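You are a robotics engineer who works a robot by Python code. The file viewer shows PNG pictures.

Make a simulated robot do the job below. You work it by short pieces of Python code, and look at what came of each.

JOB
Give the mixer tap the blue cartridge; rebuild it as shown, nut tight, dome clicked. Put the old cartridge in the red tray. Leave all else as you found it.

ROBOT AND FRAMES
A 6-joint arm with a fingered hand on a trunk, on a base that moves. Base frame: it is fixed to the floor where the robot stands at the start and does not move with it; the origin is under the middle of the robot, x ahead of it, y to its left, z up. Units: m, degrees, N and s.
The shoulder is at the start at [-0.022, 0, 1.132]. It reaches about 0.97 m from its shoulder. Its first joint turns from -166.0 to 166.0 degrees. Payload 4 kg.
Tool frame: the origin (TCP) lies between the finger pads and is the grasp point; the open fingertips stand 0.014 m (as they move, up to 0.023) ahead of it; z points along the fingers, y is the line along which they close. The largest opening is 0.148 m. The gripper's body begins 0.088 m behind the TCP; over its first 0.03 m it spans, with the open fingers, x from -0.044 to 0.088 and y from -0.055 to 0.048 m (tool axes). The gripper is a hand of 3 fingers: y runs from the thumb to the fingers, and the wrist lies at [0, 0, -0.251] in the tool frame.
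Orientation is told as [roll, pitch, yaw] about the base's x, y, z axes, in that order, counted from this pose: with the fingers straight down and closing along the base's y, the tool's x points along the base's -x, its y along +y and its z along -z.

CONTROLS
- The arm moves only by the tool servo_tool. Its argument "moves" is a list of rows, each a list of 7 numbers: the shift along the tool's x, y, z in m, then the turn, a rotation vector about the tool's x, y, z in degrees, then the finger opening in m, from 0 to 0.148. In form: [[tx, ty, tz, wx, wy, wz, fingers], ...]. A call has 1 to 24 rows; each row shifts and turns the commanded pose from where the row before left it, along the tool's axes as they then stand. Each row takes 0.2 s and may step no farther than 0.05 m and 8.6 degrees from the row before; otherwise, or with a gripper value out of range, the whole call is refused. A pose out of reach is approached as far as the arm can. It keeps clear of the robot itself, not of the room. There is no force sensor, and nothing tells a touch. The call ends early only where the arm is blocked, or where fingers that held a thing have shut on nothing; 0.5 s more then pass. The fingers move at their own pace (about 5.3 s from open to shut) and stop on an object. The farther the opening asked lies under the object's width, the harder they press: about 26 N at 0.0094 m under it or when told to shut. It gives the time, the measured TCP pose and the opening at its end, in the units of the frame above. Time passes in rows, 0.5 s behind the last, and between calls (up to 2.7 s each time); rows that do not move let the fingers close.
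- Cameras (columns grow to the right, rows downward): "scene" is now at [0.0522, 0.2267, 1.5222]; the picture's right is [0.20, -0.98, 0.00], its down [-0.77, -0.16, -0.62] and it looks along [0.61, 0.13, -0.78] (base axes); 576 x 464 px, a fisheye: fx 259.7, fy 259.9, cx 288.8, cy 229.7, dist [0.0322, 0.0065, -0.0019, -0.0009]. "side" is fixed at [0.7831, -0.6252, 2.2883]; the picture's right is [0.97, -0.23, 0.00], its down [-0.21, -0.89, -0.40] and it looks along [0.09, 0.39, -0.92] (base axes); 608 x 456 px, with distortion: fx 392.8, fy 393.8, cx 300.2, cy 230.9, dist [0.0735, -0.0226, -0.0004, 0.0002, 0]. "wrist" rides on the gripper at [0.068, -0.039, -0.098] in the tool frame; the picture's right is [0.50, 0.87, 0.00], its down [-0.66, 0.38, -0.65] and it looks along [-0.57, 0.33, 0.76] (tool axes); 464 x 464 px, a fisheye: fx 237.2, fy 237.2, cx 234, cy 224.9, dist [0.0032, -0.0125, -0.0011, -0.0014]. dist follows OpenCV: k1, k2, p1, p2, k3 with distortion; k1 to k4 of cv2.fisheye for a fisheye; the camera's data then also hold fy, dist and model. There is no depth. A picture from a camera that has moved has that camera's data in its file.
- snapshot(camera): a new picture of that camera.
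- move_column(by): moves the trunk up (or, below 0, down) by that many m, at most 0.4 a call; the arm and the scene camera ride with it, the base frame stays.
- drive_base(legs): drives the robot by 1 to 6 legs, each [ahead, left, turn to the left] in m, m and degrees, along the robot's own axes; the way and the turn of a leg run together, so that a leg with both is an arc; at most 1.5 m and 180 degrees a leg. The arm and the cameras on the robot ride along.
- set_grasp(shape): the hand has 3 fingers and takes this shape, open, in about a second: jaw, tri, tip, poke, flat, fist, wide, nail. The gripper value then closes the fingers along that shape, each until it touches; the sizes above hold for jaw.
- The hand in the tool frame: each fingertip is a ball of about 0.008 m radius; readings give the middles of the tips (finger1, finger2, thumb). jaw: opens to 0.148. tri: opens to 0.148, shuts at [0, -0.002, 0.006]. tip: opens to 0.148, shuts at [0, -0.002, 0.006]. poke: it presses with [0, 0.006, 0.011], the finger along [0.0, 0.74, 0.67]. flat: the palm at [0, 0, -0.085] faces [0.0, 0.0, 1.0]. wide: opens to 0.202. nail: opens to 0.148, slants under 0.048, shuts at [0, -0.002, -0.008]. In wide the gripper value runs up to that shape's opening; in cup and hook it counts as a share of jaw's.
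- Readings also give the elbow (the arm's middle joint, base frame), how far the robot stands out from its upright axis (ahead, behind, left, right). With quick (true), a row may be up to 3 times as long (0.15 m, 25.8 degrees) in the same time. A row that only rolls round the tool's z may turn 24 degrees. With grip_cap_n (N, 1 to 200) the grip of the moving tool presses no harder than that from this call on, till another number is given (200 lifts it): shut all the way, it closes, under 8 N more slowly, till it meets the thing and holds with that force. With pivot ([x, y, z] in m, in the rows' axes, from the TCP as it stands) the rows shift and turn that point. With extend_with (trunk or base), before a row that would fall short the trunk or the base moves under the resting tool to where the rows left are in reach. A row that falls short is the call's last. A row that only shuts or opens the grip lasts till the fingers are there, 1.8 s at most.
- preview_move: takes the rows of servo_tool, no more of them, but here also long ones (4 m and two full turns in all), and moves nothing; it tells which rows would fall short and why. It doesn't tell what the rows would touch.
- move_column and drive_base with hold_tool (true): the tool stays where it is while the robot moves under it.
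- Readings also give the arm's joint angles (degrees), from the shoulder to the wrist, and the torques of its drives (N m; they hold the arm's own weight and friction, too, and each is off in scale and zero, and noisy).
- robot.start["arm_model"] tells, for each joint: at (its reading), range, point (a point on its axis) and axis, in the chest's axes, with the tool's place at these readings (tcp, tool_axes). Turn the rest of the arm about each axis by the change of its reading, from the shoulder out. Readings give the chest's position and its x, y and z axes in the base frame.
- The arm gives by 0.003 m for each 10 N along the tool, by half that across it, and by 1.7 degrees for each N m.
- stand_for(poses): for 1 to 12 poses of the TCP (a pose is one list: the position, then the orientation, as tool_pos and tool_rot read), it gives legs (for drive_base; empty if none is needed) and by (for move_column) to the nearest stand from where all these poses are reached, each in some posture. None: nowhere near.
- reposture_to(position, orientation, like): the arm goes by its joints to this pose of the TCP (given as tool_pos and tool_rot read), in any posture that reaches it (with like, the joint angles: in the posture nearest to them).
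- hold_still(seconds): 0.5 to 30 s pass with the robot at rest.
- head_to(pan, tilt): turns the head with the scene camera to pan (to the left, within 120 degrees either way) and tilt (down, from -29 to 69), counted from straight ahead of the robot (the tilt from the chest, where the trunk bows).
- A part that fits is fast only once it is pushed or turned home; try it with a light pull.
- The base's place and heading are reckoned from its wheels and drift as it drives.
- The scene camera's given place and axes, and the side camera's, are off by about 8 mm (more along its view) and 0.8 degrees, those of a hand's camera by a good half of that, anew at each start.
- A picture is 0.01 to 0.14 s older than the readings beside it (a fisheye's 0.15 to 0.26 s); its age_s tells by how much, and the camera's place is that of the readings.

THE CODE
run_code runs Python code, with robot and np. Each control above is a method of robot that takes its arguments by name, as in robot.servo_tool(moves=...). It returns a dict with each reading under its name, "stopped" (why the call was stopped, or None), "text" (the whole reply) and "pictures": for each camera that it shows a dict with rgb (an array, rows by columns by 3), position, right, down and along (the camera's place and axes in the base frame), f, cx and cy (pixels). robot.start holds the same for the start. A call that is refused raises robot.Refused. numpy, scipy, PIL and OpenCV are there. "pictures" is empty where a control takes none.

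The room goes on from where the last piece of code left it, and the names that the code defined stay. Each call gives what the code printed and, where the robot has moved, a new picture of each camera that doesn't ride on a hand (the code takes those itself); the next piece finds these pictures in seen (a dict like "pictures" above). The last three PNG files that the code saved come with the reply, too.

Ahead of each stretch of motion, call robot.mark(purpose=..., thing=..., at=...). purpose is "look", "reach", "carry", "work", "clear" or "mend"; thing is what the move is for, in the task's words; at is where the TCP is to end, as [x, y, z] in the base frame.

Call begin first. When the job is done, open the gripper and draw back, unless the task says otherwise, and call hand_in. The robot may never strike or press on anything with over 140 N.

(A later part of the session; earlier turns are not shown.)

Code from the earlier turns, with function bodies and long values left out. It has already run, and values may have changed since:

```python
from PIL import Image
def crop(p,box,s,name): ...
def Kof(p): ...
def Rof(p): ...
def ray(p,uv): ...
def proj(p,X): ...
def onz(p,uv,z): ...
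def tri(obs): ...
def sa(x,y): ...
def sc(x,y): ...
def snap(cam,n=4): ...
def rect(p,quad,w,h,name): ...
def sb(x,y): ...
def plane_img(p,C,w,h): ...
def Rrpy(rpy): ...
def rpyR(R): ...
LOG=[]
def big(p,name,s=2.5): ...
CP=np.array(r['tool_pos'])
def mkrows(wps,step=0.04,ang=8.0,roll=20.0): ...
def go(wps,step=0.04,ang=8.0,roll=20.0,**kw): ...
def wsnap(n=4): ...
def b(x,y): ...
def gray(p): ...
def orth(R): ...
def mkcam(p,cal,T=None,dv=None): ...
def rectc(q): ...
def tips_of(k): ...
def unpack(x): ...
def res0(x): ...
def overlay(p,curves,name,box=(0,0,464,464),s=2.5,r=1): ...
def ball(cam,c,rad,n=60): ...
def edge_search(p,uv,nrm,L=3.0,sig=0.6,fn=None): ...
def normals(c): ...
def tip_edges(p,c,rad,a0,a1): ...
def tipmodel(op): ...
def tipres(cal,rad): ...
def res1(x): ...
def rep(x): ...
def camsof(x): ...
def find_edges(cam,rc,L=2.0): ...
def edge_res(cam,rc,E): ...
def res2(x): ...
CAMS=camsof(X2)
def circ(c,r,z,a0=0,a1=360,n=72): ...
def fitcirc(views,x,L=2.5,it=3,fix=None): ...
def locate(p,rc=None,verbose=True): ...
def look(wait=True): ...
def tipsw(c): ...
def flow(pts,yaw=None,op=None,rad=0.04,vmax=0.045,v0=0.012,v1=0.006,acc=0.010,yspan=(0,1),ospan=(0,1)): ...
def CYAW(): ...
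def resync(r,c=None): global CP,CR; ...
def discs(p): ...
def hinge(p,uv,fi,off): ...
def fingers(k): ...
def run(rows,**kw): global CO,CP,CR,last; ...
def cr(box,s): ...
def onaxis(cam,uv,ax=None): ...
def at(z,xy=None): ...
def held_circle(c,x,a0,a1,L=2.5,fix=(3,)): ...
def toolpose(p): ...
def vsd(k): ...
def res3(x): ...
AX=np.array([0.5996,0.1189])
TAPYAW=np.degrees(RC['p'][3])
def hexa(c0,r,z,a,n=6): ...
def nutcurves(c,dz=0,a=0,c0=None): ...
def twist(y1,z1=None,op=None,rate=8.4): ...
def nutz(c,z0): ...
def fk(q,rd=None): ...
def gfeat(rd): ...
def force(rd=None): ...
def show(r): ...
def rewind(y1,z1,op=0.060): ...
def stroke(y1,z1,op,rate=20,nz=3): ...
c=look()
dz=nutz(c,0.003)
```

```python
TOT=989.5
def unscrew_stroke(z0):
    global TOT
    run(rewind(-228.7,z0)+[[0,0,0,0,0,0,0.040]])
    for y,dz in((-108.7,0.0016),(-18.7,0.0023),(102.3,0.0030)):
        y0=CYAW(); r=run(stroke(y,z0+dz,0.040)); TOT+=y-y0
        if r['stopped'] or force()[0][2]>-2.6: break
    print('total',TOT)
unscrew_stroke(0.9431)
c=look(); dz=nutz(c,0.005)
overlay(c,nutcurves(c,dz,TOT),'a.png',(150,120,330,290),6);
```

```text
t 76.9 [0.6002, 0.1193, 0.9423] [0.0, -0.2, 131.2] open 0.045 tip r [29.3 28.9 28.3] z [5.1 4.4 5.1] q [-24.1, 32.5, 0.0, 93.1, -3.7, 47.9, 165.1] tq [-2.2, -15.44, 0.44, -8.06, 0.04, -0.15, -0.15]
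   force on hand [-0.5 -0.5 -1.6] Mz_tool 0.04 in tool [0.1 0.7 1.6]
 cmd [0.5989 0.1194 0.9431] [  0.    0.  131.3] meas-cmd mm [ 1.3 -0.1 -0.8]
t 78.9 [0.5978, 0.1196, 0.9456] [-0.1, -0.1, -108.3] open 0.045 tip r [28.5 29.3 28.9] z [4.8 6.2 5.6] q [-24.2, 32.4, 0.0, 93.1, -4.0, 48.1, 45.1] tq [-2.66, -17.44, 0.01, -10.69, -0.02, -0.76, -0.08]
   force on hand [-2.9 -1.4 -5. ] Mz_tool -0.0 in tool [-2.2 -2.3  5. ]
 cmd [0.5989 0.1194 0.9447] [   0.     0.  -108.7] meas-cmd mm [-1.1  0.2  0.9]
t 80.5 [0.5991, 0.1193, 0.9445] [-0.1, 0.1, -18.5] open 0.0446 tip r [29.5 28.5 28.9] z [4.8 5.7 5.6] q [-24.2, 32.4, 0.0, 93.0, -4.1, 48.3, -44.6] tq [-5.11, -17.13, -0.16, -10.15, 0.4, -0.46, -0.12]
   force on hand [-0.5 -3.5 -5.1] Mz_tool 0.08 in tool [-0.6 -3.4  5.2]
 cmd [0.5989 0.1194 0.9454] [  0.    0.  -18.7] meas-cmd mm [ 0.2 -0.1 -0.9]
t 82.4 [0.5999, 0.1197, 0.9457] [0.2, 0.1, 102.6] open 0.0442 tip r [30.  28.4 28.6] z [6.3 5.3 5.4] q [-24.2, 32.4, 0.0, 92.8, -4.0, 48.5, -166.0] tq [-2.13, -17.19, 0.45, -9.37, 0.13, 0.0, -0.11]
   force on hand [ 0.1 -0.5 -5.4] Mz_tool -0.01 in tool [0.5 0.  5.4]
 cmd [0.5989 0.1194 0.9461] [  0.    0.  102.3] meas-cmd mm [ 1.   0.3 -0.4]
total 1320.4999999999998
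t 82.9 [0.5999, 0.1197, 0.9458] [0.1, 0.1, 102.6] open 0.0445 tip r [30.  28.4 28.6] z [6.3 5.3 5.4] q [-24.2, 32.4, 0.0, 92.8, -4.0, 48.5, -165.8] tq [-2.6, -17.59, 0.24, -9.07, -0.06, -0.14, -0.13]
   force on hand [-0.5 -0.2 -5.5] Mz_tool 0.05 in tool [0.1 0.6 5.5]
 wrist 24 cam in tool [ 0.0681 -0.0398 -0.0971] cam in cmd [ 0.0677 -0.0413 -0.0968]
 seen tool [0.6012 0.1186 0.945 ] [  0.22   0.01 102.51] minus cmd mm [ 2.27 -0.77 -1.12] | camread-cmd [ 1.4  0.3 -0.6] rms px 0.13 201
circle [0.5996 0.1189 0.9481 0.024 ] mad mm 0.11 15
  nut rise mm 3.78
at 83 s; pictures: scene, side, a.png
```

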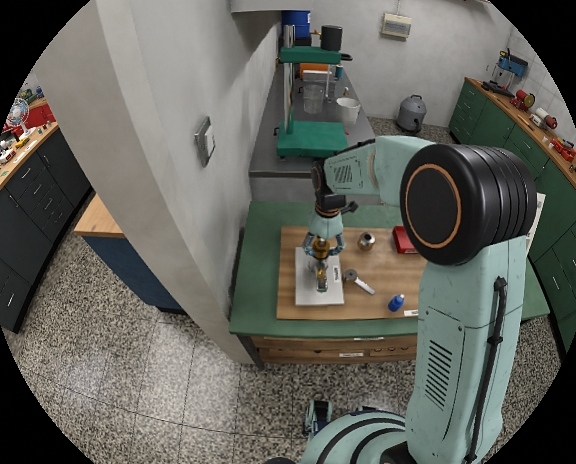

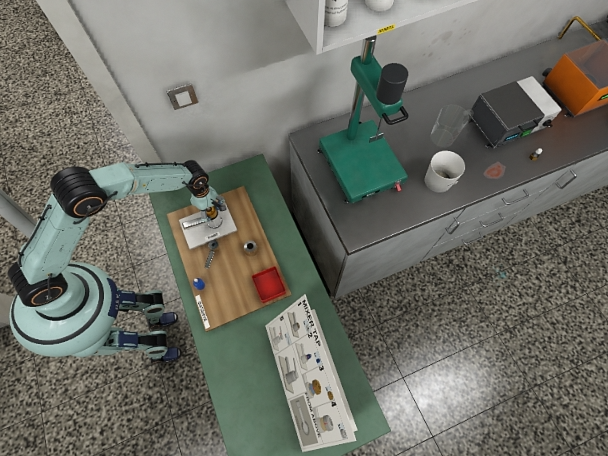

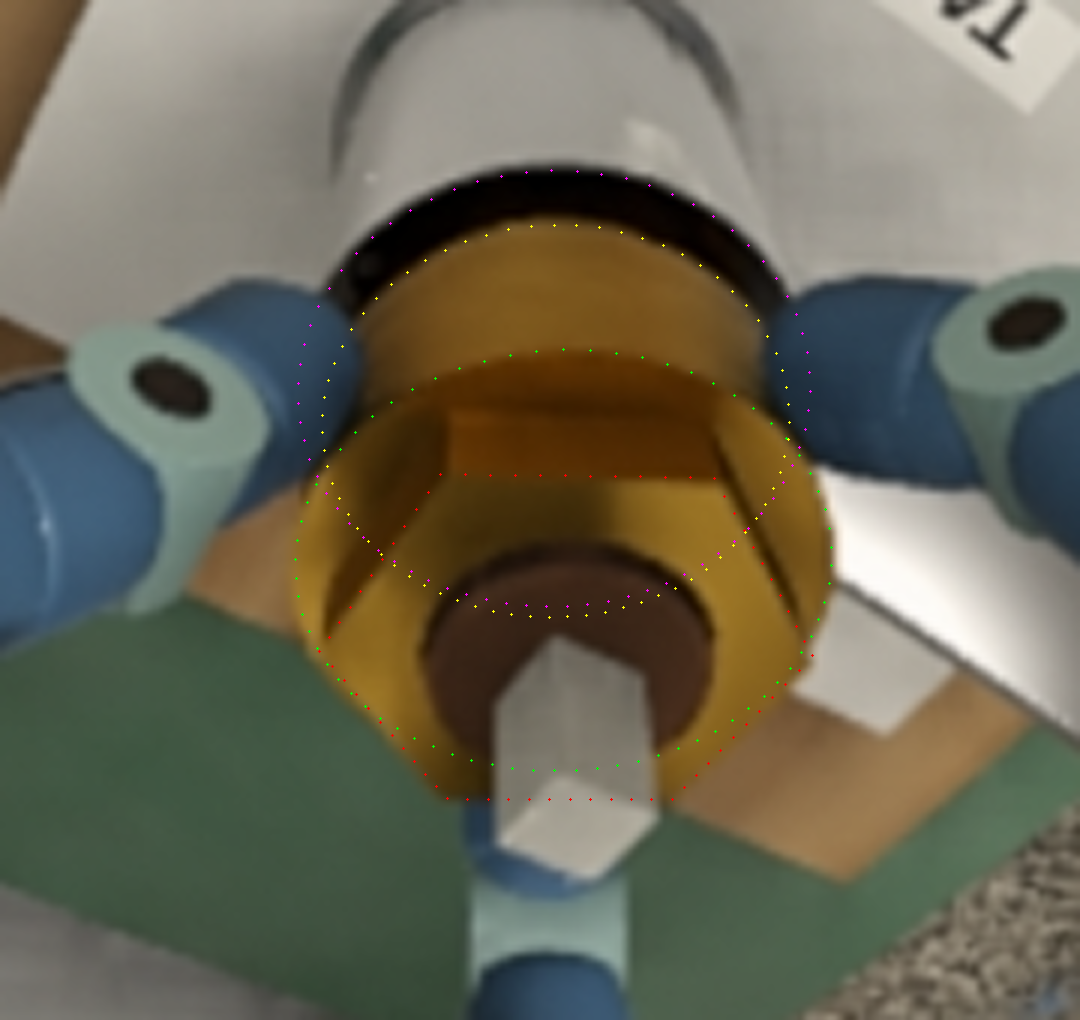

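```python
unscrew_stroke(0.9445)
c=look(); dz=nutz(c,0.006)
overlay(c,nutcurves(c,dz,TOT),'a.png',(150,120,330,290),6);
```

```text
t 88.4 [0.5992, 0.1185, 0.9465] [-0.2, -0.1, 131.6] open 0.0473 tip r [29.  28.7 29.1] z [3.9 4.8 5.1] q [-24.1, 32.1, 0.0, 93.3, -3.7, 47.8, 164.9] tq [-2.98, -15.4, 0.27, -8.42, 0.03, -0.2, -0.03]
   force on hand [-0.7 -0.7 -1.8] Mz_tool -0.03 in tool [0.1 1.  1.8]
 cmd [0.5989 0.1194 0.9445] [  0.    0.  131.3] meas-cmd mm [ 0.3 -0.9  2. ]
t 90.6 [0.5984, 0.1182, 0.9473] [-0.1, 0.1, -108.4] open 0.0473 tip r [28.2 29.  29.1] z [4.5 4.9 5.1] q [-24.1, 32.2, 0.0, 93.0, -3.8, 48.4, 45.0] tq [-2.28, -15.7, 0.65, -8.52, 0.02, -0.08, -0.12]
   force on hand [-0.3 -0.3 -2.5] Mz_tool 0.02 in tool [-0.4 -0.2  2.5]
 cmd [0.5989 0.1194 0.9461] [   0.     0.  -108.7] meas-cmd mm [-0.5 -1.2  1.2]
total 1440.4999999999998
t 91.1 [0.5985, 0.1182, 0.9474] [-0.1, 0.1, -108.5] open 0.047 tip r [28.2 29.2 29.1] z [4.5 4.9 5.1] q [-24.1, 32.2, 0.0, 93.0, -3.8, 48.4, 45.1] tq [-2.3, -16.1, 0.37, -8.29, 0.06, -0.16, -0.15]
   force on hand [-0.4 -0.6 -2.8] Mz_tool 0.04 in tool [-0.7 -0.2  2.8]
 wrist 25 cam in tool [ 0.0694 -0.0384 -0.0964] cam in cmd [ 0.0678 -0.0385 -0.0979]
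 seen tool [0.5996 0.1198 0.9464] [  -0.01   -0.03 -108.58] minus cmd mm [0.69 0.44 0.27] | camread-cmd [ 0.1 -0.6  0.7] rms px 0.21 247
circle [0.5996 0.1189 0.9492 0.024 ] mad mm 0.11 14
  nut rise mm 4.93
at 91 s; pictures: scene, side, a.png
```

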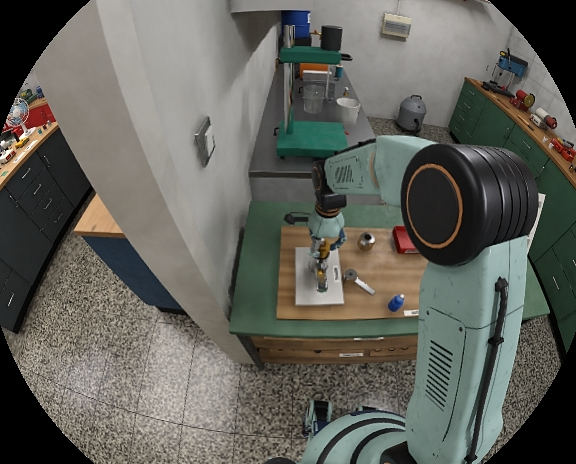

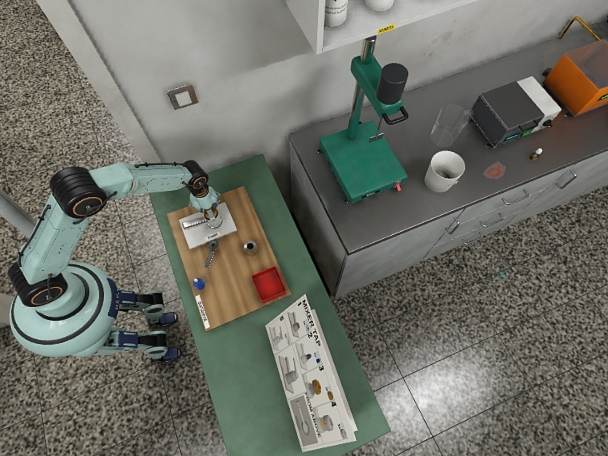

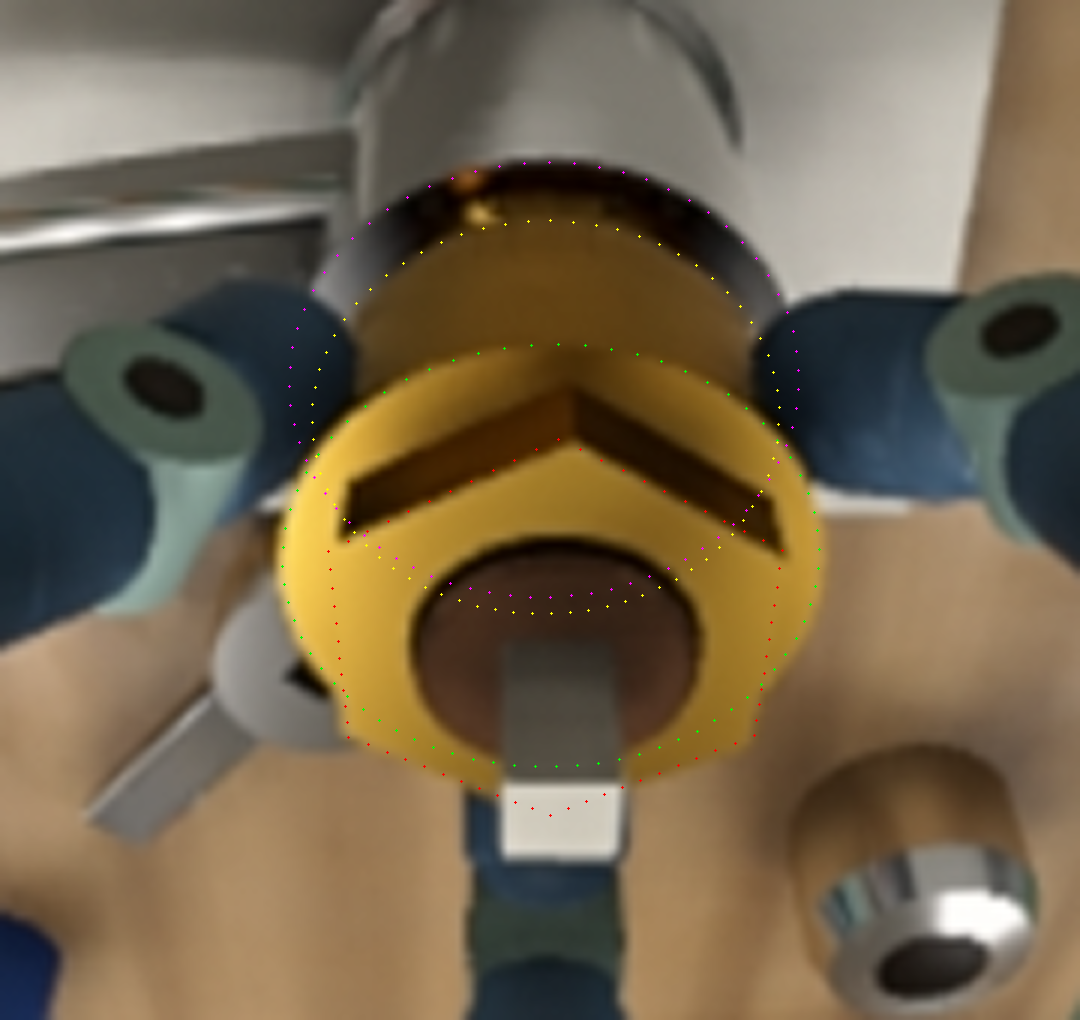

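```python
r=run(stroke(-18.7,0.9485,0.040)); TOT+=90
c=look(); dz=nutz(c,0.007)
overlay(c,nutcurves(c,dz,TOT-3),'a.png',(150,120,330,290),6);
```

```text
t 92.6 [0.5993, 0.1198, 0.95] [0.0, 0.1, -18.2] open 0.0474 tip r [29.  29.2 29.1] z [3.7 4.9 5.1] q [-24.2, 32.0, 0.0, 92.8, -3.9, 48.7, -45.2] tq [-2.44, -15.16, 0.55, -7.5, 0.01, 0.1, -0.09]
   force on hand [ 0.4  0.  -1.4] Mz_tool 0.01 in tool [-0.3  0.2  1.4]
 cmd [0.5989 0.1194 0.9485] [  0.    0.  -18.7] meas-cmd mm [0.4 0.4 1.5]
t 93.1 [0.5993, 0.1198, 0.9501] [-0.1, 0.1, -18.4] open 0.0474 tip r [29.  29.2 29.1] z [3.7 4.9 5.1] q [-24.2, 32.0, 0.0, 92.8, -3.9, 48.7, -44.9] tq [-2.27, -14.87, 0.28, -7.36, -0.06, 0.0, -0.03]
   force on hand [-0.2  0.3 -0.7] Mz_tool -0.05 in tool [0.3 0.2 0.7]
 wrist 26 cam in tool [ 0.0669 -0.0386 -0.0968] cam in cmd [ 0.0663 -0.0383 -0.0986]
 seen tool [0.5997 0.1194 0.9495] [ -0.14   0.02 -18.36] minus cmd mm [ 0.76 -0.04  1.03] | camread-cmd [0.9 0.6 1.2] rms px 0.13 181
circle [0.5996 0.1189 0.9542 0.024 ] mad mm 0.1 15
  nut rise mm 9.9
at 93 s; pictures: scene, side, a.png
```

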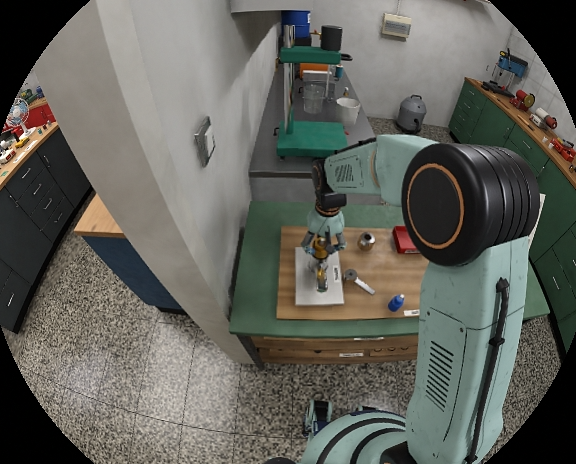

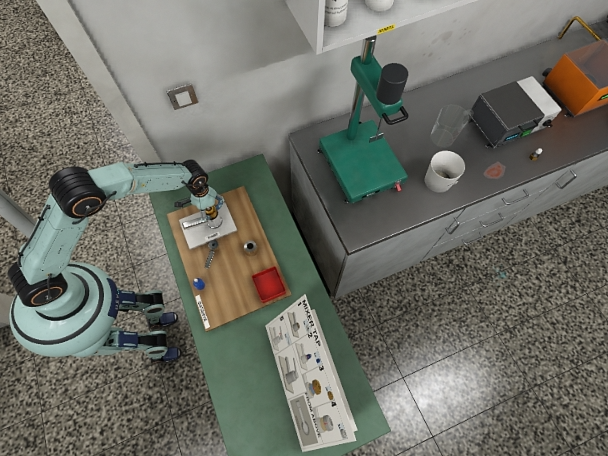

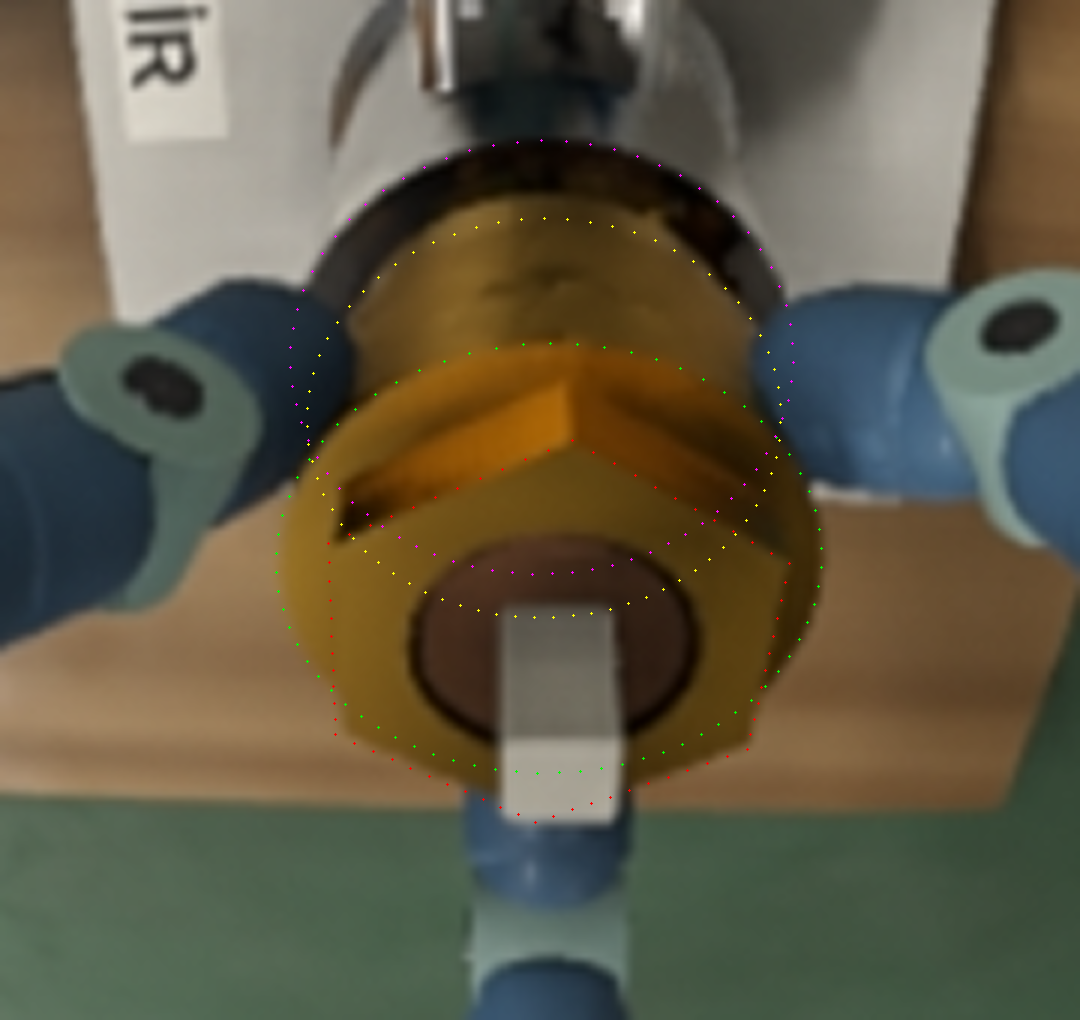

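```python
u=cr((150,120),6)
print(onaxis(CAMS[26],u(562,781)),onaxis(CAMS[25],u(560,821)),onaxis(CAMS[24],u(577,829)),onaxis(CAMS[19],u(577,851)))
print(onaxis(CAMS[26],u(553,648)),onaxis(CAMS[25],u(555,650)))
c=CAMS[26]
fitcirc([(c,60,320)],[*AX,0.963,0.0132],fix=[0,1])
S3=snap('scene'); crop(S3,(295,215,355,285),14,'a.png');
```

```text
[0.5995 0.1194 0.9779] [0.5996 0.1189 0.9778] [0.5996 0.1189 0.9768] [0.5997 0.119  0.9769]
[0.5996 0.119  0.9628] [0.5997 0.1189 0.9586]
circle [0.5996 0.1189 0.9631 0.0123] mad mm 0.16 43
at 93 s; pictures: a.png
```

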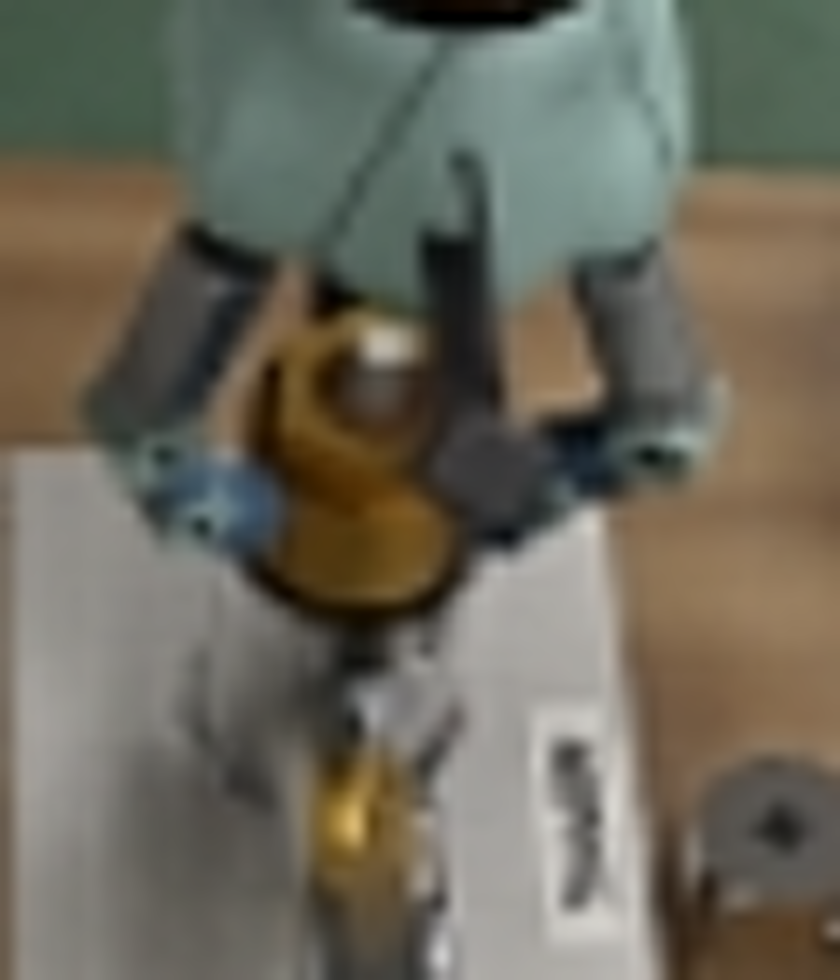

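```python
NXY=[0.635,-0.105]
def nut_in_hand(c,dz=0.0047):
    a=rpyR(c['R'])[2]+210
    return held_circle(c,[*c['t'][:2],c['t'][2]+dz,0.0239],a-110,a+110)
nut_in_hand(CAMS[26])
robot.mark(purpose='carry',thing='nut',at=at(0.847,NXY))
go(flow([at(0.987)],vmax=0.012,v0=0.004,acc=0.004))
c=look(); y=nut_in_hand(c)
overlay(c,nutcurves(c,y[2]-0.9443,TOT-3,y[:2]),'a.png',(150,120,330,290),6);
```

```text
circle [0.5995 0.1192 0.9541 0.0239] mad mm 0.07 34
   in tool mm [ 0.14 -0.25 -4.57]
t 95.3 [0.5993, 0.1195, 0.9877] [-0.2, 0.1, -18.4] open 0.0474 tip r [29.  29.2 29.1] z [3.7 4.9 5.1] q [-24.4, 28.8, 0.0, 91.4, -3.7, 53.3, -45.1] tq [-2.25, -14.79, 0.31, -7.77, 0.03, -0.03, -0.11]
   force on hand [-0.  -0.2 -0.8] Mz_tool 0.01 in tool [-0.  -0.2  0.8]
 cmd [0.5989 0.1194 0.987 ] [  0.    0.  -18.7] meas-cmd mm [0.4 0.1 0.7]
t 95.8 [0.5993, 0.1195, 0.9877] [-0.1, 0.1, -18.4] open 0.0474 tip r [29.  29.2 29.1] z [3.7 4.9 5.1] q [-24.4, 28.8, 0.0, 91.4, -3.7, 53.3, -45.1] tq [-2.26, -14.88, 0.12, -7.78, 0.04, 0.0, -0.07]
   force on hand [ 0.1 -0.1 -1. ] Mz_tool -0.02 in tool [-0.1 -0.1  1. ]
 wrist 27 cam in tool [ 0.0671 -0.0385 -0.0961] cam in cmd [ 0.0664 -0.0385 -0.097 ]
 seen tool [0.5995 0.1193 0.9871] [ -0.14   0.01 -18.46] minus cmd mm [ 0.63 -0.1   0.09] | camread-cmd [ 0.9  0.1 -0. ] rms px 0.15 195
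circle [0.5993 0.1191 0.9918 0.0239] mad mm 0.07 34
   in tool mm [ 0.13 -0.26 -4.72]
at 96 s; pictures: scene, side, a.png
```

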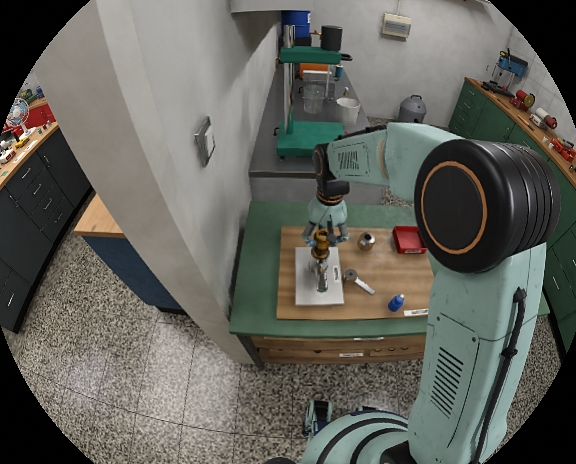

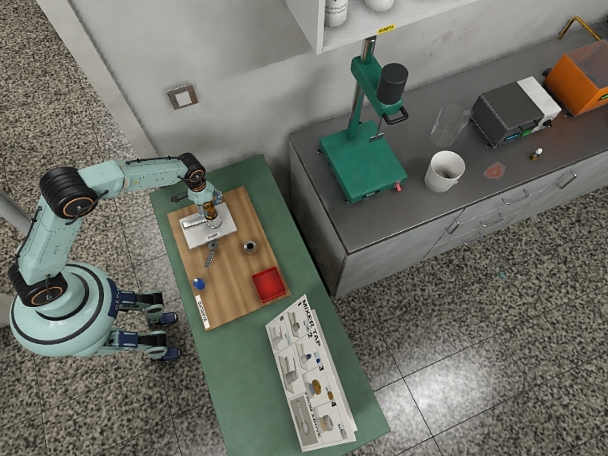

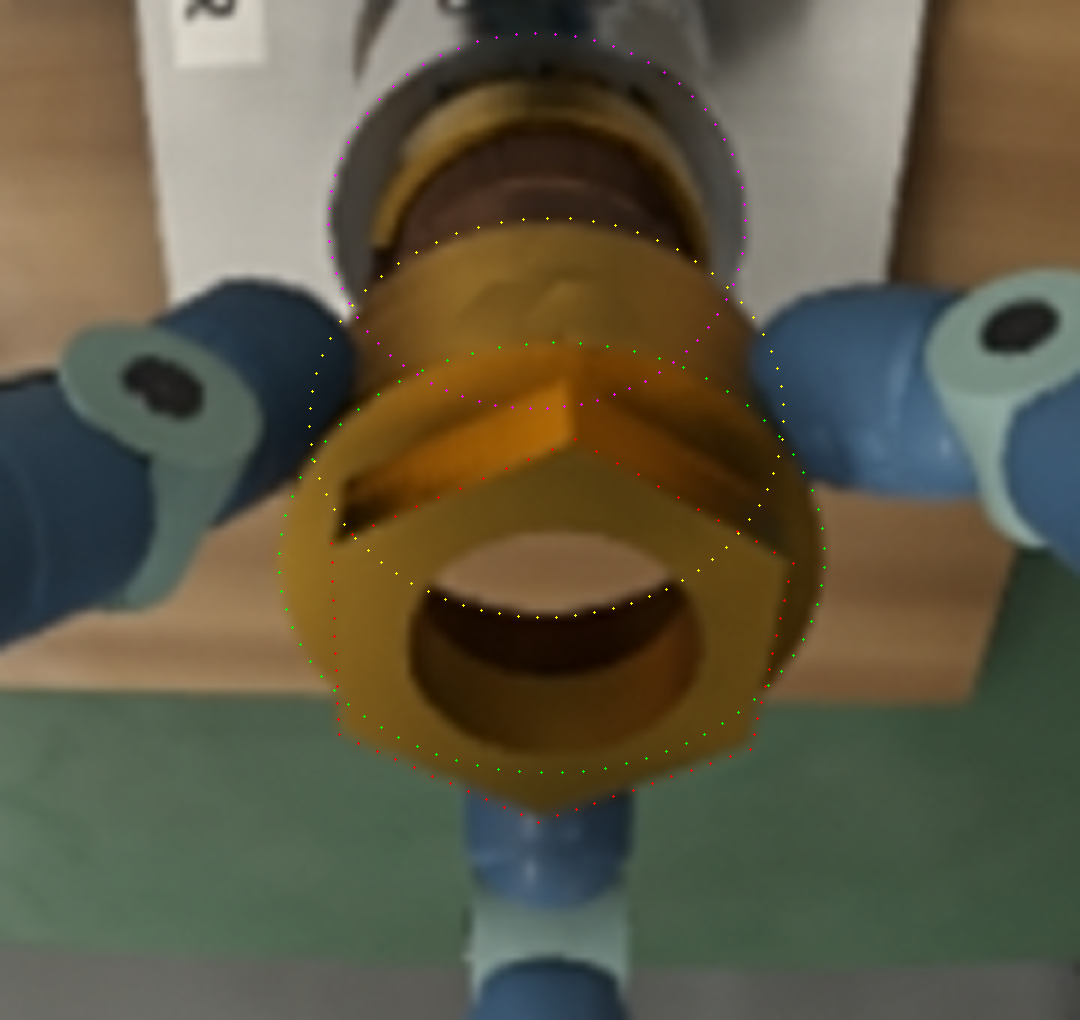

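```python
r=go(flow([at(1.03),at(0.99,NXY),at(0.8465,NXY)],rad=[0.018,0.08],vmax=0.03,v0=0.005,v1=0.003,acc=0.005))
```

```text
t 100.2 [0.6366, -0.105, 0.8497] [-0.1, 0.0, -18.5] open 0.0475 tip r [28.7 29.2 29.1] z [3.6 4.9 5.1] q [0.6, 40.6, 0.0, 95.9, 0.0, 36.4, -72.0] tq [-0.56, -13.89, 0.54, -4.81, -0.07, -0.18, -0.07]
   force on hand [-0.5  0.8  2.6] Mz_tool -0.03 in tool [ 0.8  0.6 -2.6]
 cmd [ 0.635  -0.105   0.8465] [  0.    0.  -18.7] meas-cmd mm [ 1.6 -0.   3.2]
at 100 s; pictures: scene, side
```

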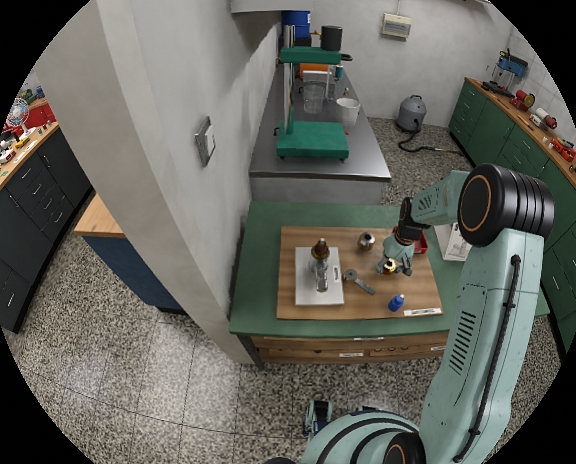

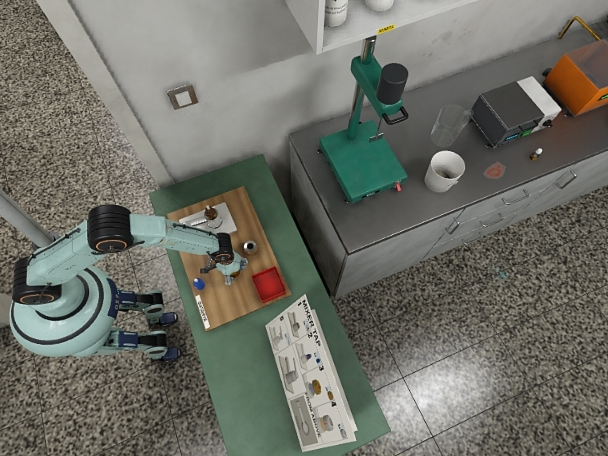

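```python
NUT_SET=dict(LOG[-1])
robot.mark(purpose='clear',thing='nut',at=at(0.89,NXY))
go([(None,None,0.062),(at(0.853,NXY),None,0.062),(at(0.867,NXY),None,0.062),(at(0.89,NXY),None,0.062)])
robot.mark(purpose='reach',thing='old cartridge',at=at(0.956))
go(flow([at(1.025,[0.628,-0.06]),at(1.025),at(0.992)],yaw=18,op=0.05,rad=[0.07,0.02],v0=0.015,v1=0.008))
c=look(); big(c,'b.png'); crop(c,(170,100,310,240),8,'a.png');
```

```text
t 102.1 [0.6364, -0.1048, 0.8909] [0.0, 0.0, -18.4] open 0.0613 tip r [38.8 37.9 38.2] z [6.6 5.5 5.9] q [0.6, 36.0, 0.0, 96.2, 0.1, 40.6, -72.1] tq [-1.27, -15.01, 0.33, -6.74, 0.05, 0.07, -0.15]
   force on hand [ 0.2 -0.4 -1.1] Mz_tool 0.04 in tool [-0.3 -0.3  1.1]
 cmd [ 0.635 -0.105  0.89 ] [  0.    0.  -18.7] meas-cmd mm [1.4 0.2 0.9]
t 104.9 [0.5984, 0.1201, 0.9918] [0.1, 0.3, 18.3] open 0.0504 tip r [33.5 33.6 34.2] z [6.2 6.  7. ] q [-24.4, 28.6, 0.0, 91.0, -3.7, 54.2, -81.8] tq [-2.74, -14.1, 0.57, -7.36, 0.06, -0.04, -0.09]
   force on hand [ 0.1 -0.4  0.5] Mz_tool 0.01 in tool [ 0.  -0.4 -0.5]
 cmd [0.5989 0.1194 0.992 ] [ 0.  0. 18.] meas-cmd mm [-0.5  0.7 -0.2]
t 105.4 [0.5983, 0.1202, 0.9922] [0.0, 0.3, 18.3] open 0.0504 tip r [33.5 33.6 34.2] z [6.2 6.  7. ] q [-24.4, 28.6, 0.0, 91.1, -3.6, 54.1, -81.7] tq [-2.16, -14.48, 0.35, -7.81, 0.04, 0.05, -0.1]
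   force on hand [ 0.3 -0.  -0.5] Mz_tool 0.0 in tool [-0.2 -0.1  0.5]
 wrist 28 cam in tool [ 0.0672 -0.041  -0.0987] cam in cmd [ 0.0668 -0.0404 -0.0993]
 seen tool [0.5992 0.1188 0.9915] [ 0.01  0.25 18.22] minus cmd mm [ 0.32 -0.59 -0.49] | camread-cmd [ 0.  -0.2  0.7] rms px 0.15 254
at 105 s; pictures: scene, side, b.png, a.png
```

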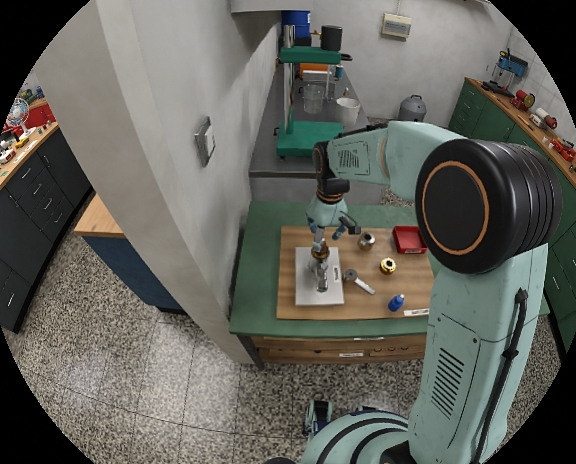

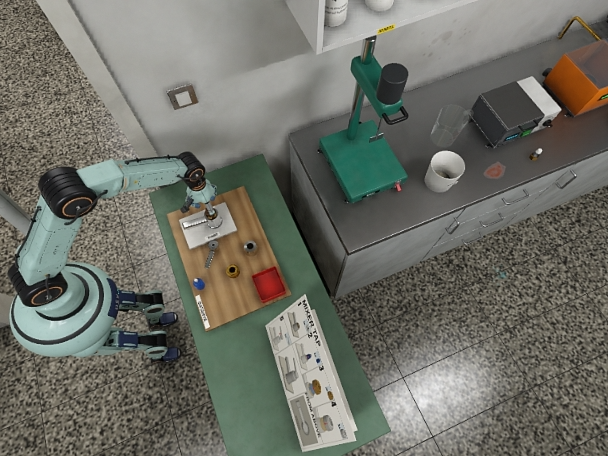

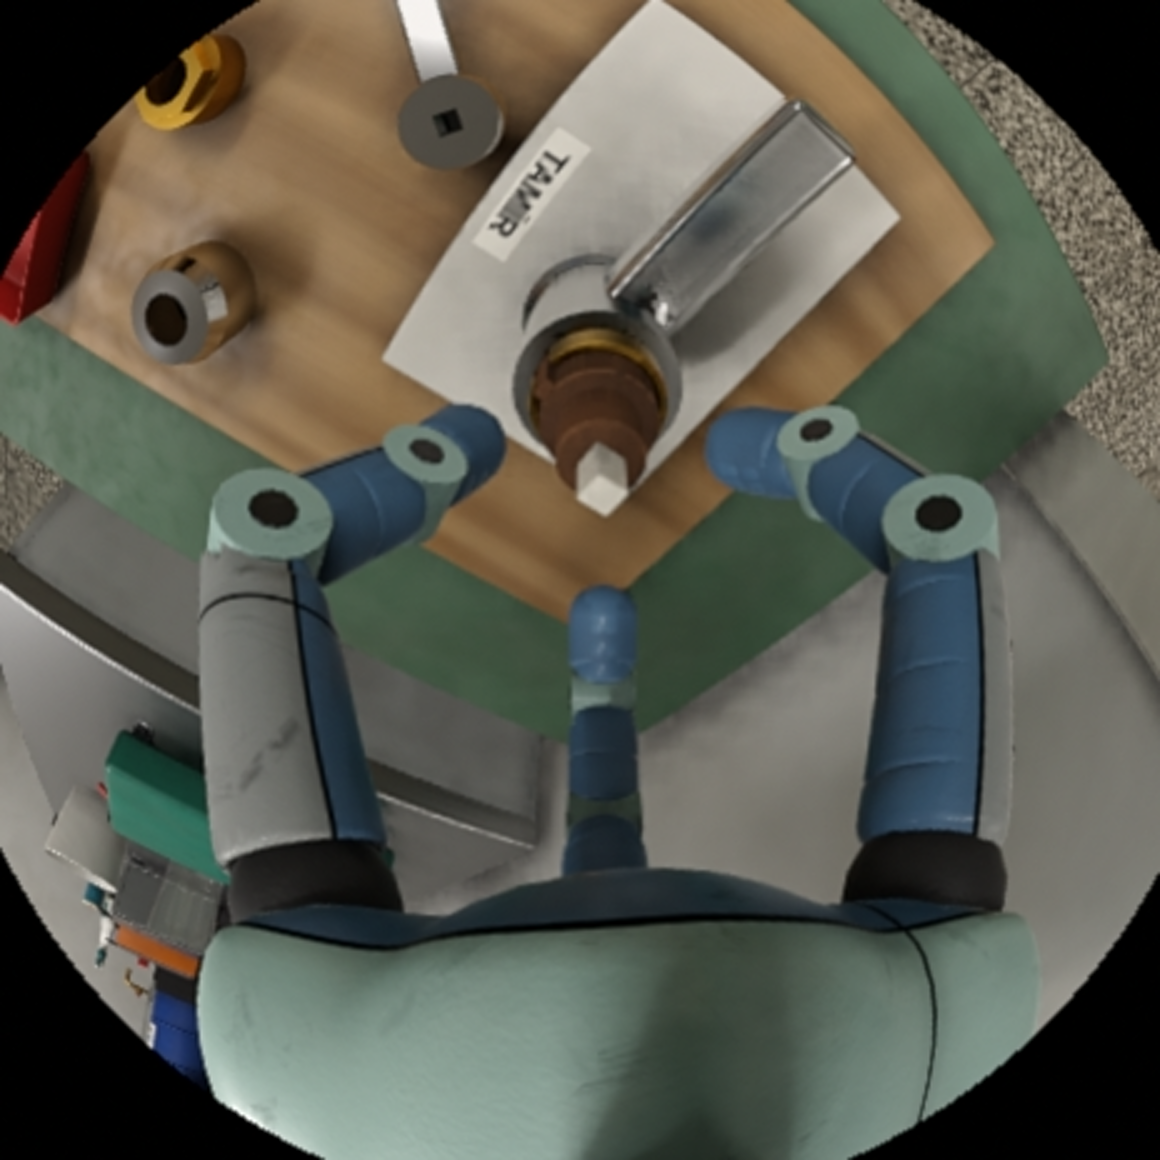

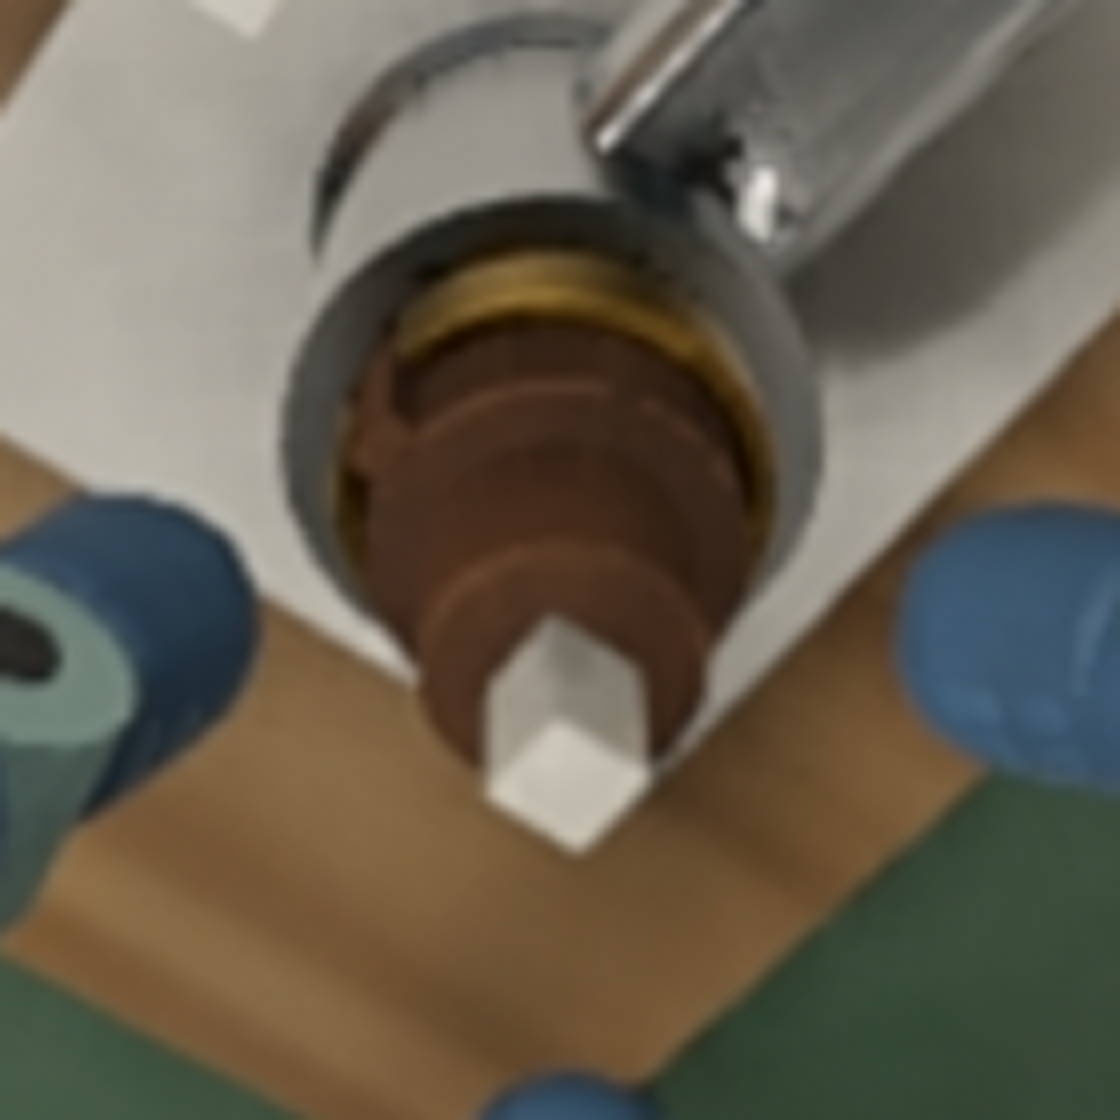

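```python
c28=c;u=cr((170,100),8)
st=onaxis(c,u(569,788));print(st);Q=np.array([onz(c,u(*q),st[2]) for q in((561,719),(654,776),(578,857),(482,796))]);print(np.degrees(np.arctan2(Q[:,1]-st[1],Q[:,0]-st[0])),np.linalg.norm(Q-st,axis=1))
fitcirc([(c,140,320)],[*AX,0.959,0.012],fix=[0,1],L=1.5)
fitcirc([(c,120,260)],[*AX,0.939,0.0172],fix=[0,1],L=1.5)
fitcirc([(c,140,260)],[*AX,0.927,0.018],fix=[0,1],L=1.2)
def cartcurves(c,c0,ztop,a,R=None):
    """ztop: stem top; a: lug azimuth; R: tilt about the stem top"""
    e=np.array([np.cos(np.radians(a)),np.sin(np.radians(a)),0]);f=np.cross([0,0,1],e);O=np.array([c0[0],c0[1],ztop])
    def poly(V): V=np.array(V);return np.concatenate([V[i]+(V[i+1]-V[i])*np.linspace(0,1,6)[:,None] for i in range(len(V)-1)])
    lug=np.concatenate([poly([O+[0,0,z]+e*r_+f*w for r_,w in((.0172,-.0025),(.0202,-.0025),(.0202,.0025),(.0172,.0025))]) for z in(-.038,-.058)])
    Cs=[hexa(c0,.00636,ztop,a+45,4),circ(c0,.012,ztop-.018),circ(c0,.0174,ztop-.038),lug,circ(c0,.0174,ztop-.078)]
    if R is not None: Cs=[(X-O)@R.T+O for X in Cs]
    return [proj(c,X) for X in Cs]
overlay(c,cartcurves(c,AX,0.9778,TAPYAW-90)[:4]+[proj(c,circ(AX,.0205,.9266))],'a.png',(190,115,290,215),11);
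print('blue',tri([(CAMS[1],b(815,524)),(CAMS[2],b(572,272)),(CAMS[3],b(222,130))]))
T=[tri([(CAMS[9],b(*p)),(CAMS[2],b(*q))]) for p,q in(((272,316),(439,540)),((82,357),(276,530)),((148,533),(296,626)))];print(T)
print(onz(CAMS[2],b(426,648),0.858))
```

```text
[0.5996 0.1189 0.978 ]
[-125.2281  148.2977   55.495   -35.2929] [0.006  0.0063 0.0063 0.0064]
circle [0.5996 0.1189 0.9612 0.0121] mad mm 0.13 28
circle [0.5996 0.1189 0.9416 0.0177] mad mm 0.08 19
circle [0.5996 0.1189 0.9239 0.0176] mad mm 0.32 16
blue (array([ 0.5072, -0.1282,  0.9048]), [array([-0.,  0.]), array([-0.2,  0.4]), array([ 0.1, -0.4])])
[(array([ 0.7046, -0.1467,  0.857 ]), [array([ 3.8, -3.8]), array([-2.4,  1.8])]), (array([ 0.7262, -0.25  ,  0.8634]), [array([-0.7,  0.9]), array([ 0.5, -0.5])]), (array([ 0.8187, -0.2325,  0.8634]), [array([ 0.2, -0.4]), array([-0.1,  0.2])])]
[ 0.8037 -0.1311  0.858 ]
at 105 s; pictures: a.png
```

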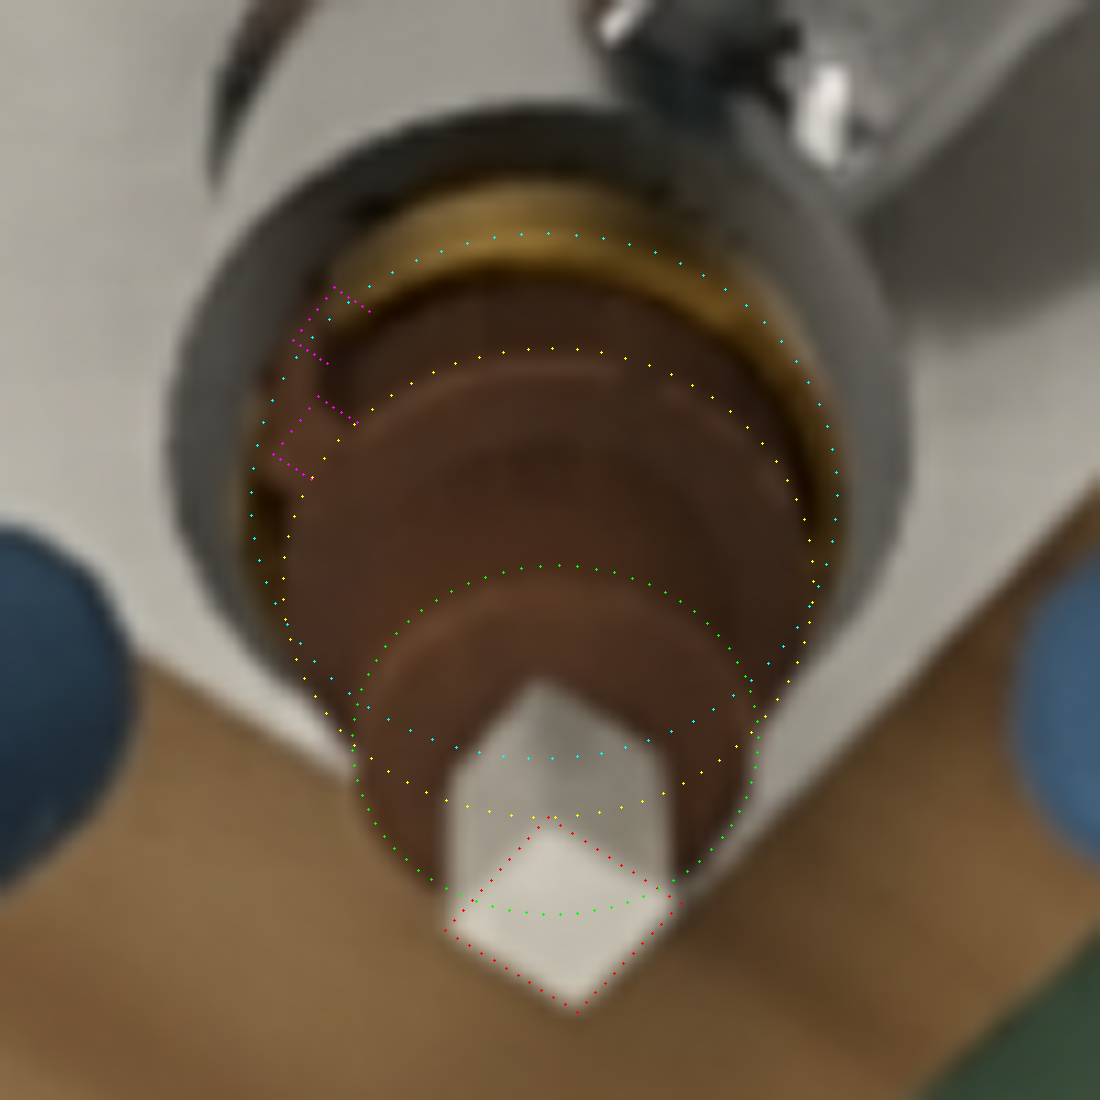

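```python
def cartcurves(c,c0,ztop,a,R=None):
    e=np.array([np.cos(np.radians(a)),np.sin(np.radians(a)),0]);f=np.cross([0,0,1],e);O=np.array([c0[0],c0[1],ztop])
    def poly(V): V=np.array(V);return np.concatenate([V[i]+(V[i+1]-V[i])*np.linspace(0,1,6)[:,None] for i in range(len(V)-1)])
    lug=np.concatenate([poly([O+[0,0,z]+e*r_+f*w for r_,w in((.0172,-.003),(.0205,-.003),(.0205,.003),(.0172,.003))]) for z in(-.037,-.058)])
    Cs=[hexa(c0,.00636,ztop,a+45,4),circ(c0,.012,ztop-.017),circ(c0,.0175,ztop-.037),lug,circ(c0,.0175,ztop-.077)]
    if R is not None: Cs=[(X-O)@R.T+O for X in Cs]
    return [proj(c,X) for X in Cs]
go(flow([at(0.957)],op=0.040)+[(None,None,0.017)])
c=look(); OLD_GRIP=c
i1=overlay(c,cartcurves(c,AX,0.978,TAPYAW-90)[:4],'a.png',(180,130,300,280),5)
robot.mark(purpose='work',thing='old cartridge',at=at(0.969))
go([(at(0.969),None,None,0.003)])
c=look()
i2=overlay(c,cartcurves(c,AX,0.978+0.012,TAPYAW-90)[:4],'a.png',(180,130,300,280),5)
Image.fromarray(np.hstack([i1,i2])).save('a.png')
```

```text
t 107.7 [0.5995, 0.1194, 0.9579] [0.0, 0.3, 18.3] open 0.0272 tip r [16.  16.4 16.3] z [3.5 2.6 4. ] q [-24.2, 31.4, 0.0, 92.5, -3.8, 49.9, -81.7] tq [-2.31, -15.0, -0.05, -7.5, 0.04, -0.01, -0.06]
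   force on hand [ 0.1 -0.1 -0.9] Mz_tool -0.03 in tool [-0.  -0.1  0.9]
 cmd [0.5989 0.1194 0.957 ] [ 0.  0. 18.] meas-cmd mm [0.6 0.  0.9]
t 108.2 [0.5995, 0.1194, 0.9579] [0.0, 0.3, 18.3] open 0.0273 tip r [16.  16.4 16.3] z [3.5 2.6 4. ] q [-24.2, 31.4, 0.0, 92.5, -3.8, 49.9, -81.7] tq [-2.28, -14.79, 0.68, -7.29, 0.03, 0.0, -0.16]
   force on hand [ 0.2 -0.2 -0.5] Mz_tool 0.06 in tool [-0.1 -0.3  0.5]
 wrist 29 cam in tool [ 0.0673 -0.0395 -0.0958] cam in cmd [ 0.066  -0.0401 -0.0971]
 seen tool [0.5998 0.1183 0.9568] [ 0.01  0.22 18.19] minus cmd mm [ 0.88 -1.13 -0.18] | camread-cmd [ 0.9 -0.1  0. ] rms px 0.18 214
t 109.3 [0.5993, 0.1203, 0.9708] [0.0, 0.3, 18.3] open 0.0273 tip r [16.  16.4 16.3] z [3.5 2.6 4. ] q [-24.3, 30.4, 0.0, 92.0, -3.8, 51.3, -81.6] tq [-1.86, -15.4, 0.47, -7.52, 0.12, 0.08, -0.07]
   force on hand [ 0.5 -0.1 -1.7] Mz_tool -0.05 in tool [-0.4 -0.2  1.7]
 cmd [0.5989 0.1194 0.969 ] [ 0.  0. 18.] meas-cmd mm [0.4 0.9 1.8]
t 109.8 [0.5993, 0.1202, 0.9708] [0.0, 0.3, 18.3] open 0.0273 tip r [16.  16.4 16.3] z [3.5 2.6 4. ] q [-24.3, 30.4, 0.0, 92.0, -3.8, 51.3, -81.6] tq [-2.39, -15.12, 0.59, -6.98, 0.14, -0.02, -0.2]
   force on hand [ 0.4 -0.7 -0.7] Mz_tool 0.09 in tool [-0.2 -0.8  0.7]
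 wrist 30 cam in tool [ 0.0675 -0.0397 -0.0961] cam in cmd [ 0.0662 -0.0394 -0.0983]
 seen tool [0.5996 0.1186 0.9691] [-0.    0.2  18.16] minus cmd mm [ 0.72 -0.84  0.1 ] | camread-cmd [0.7 0.6 1.1] rms px 0.13 221
at 110 s; pictures: scene, side, a.png
```

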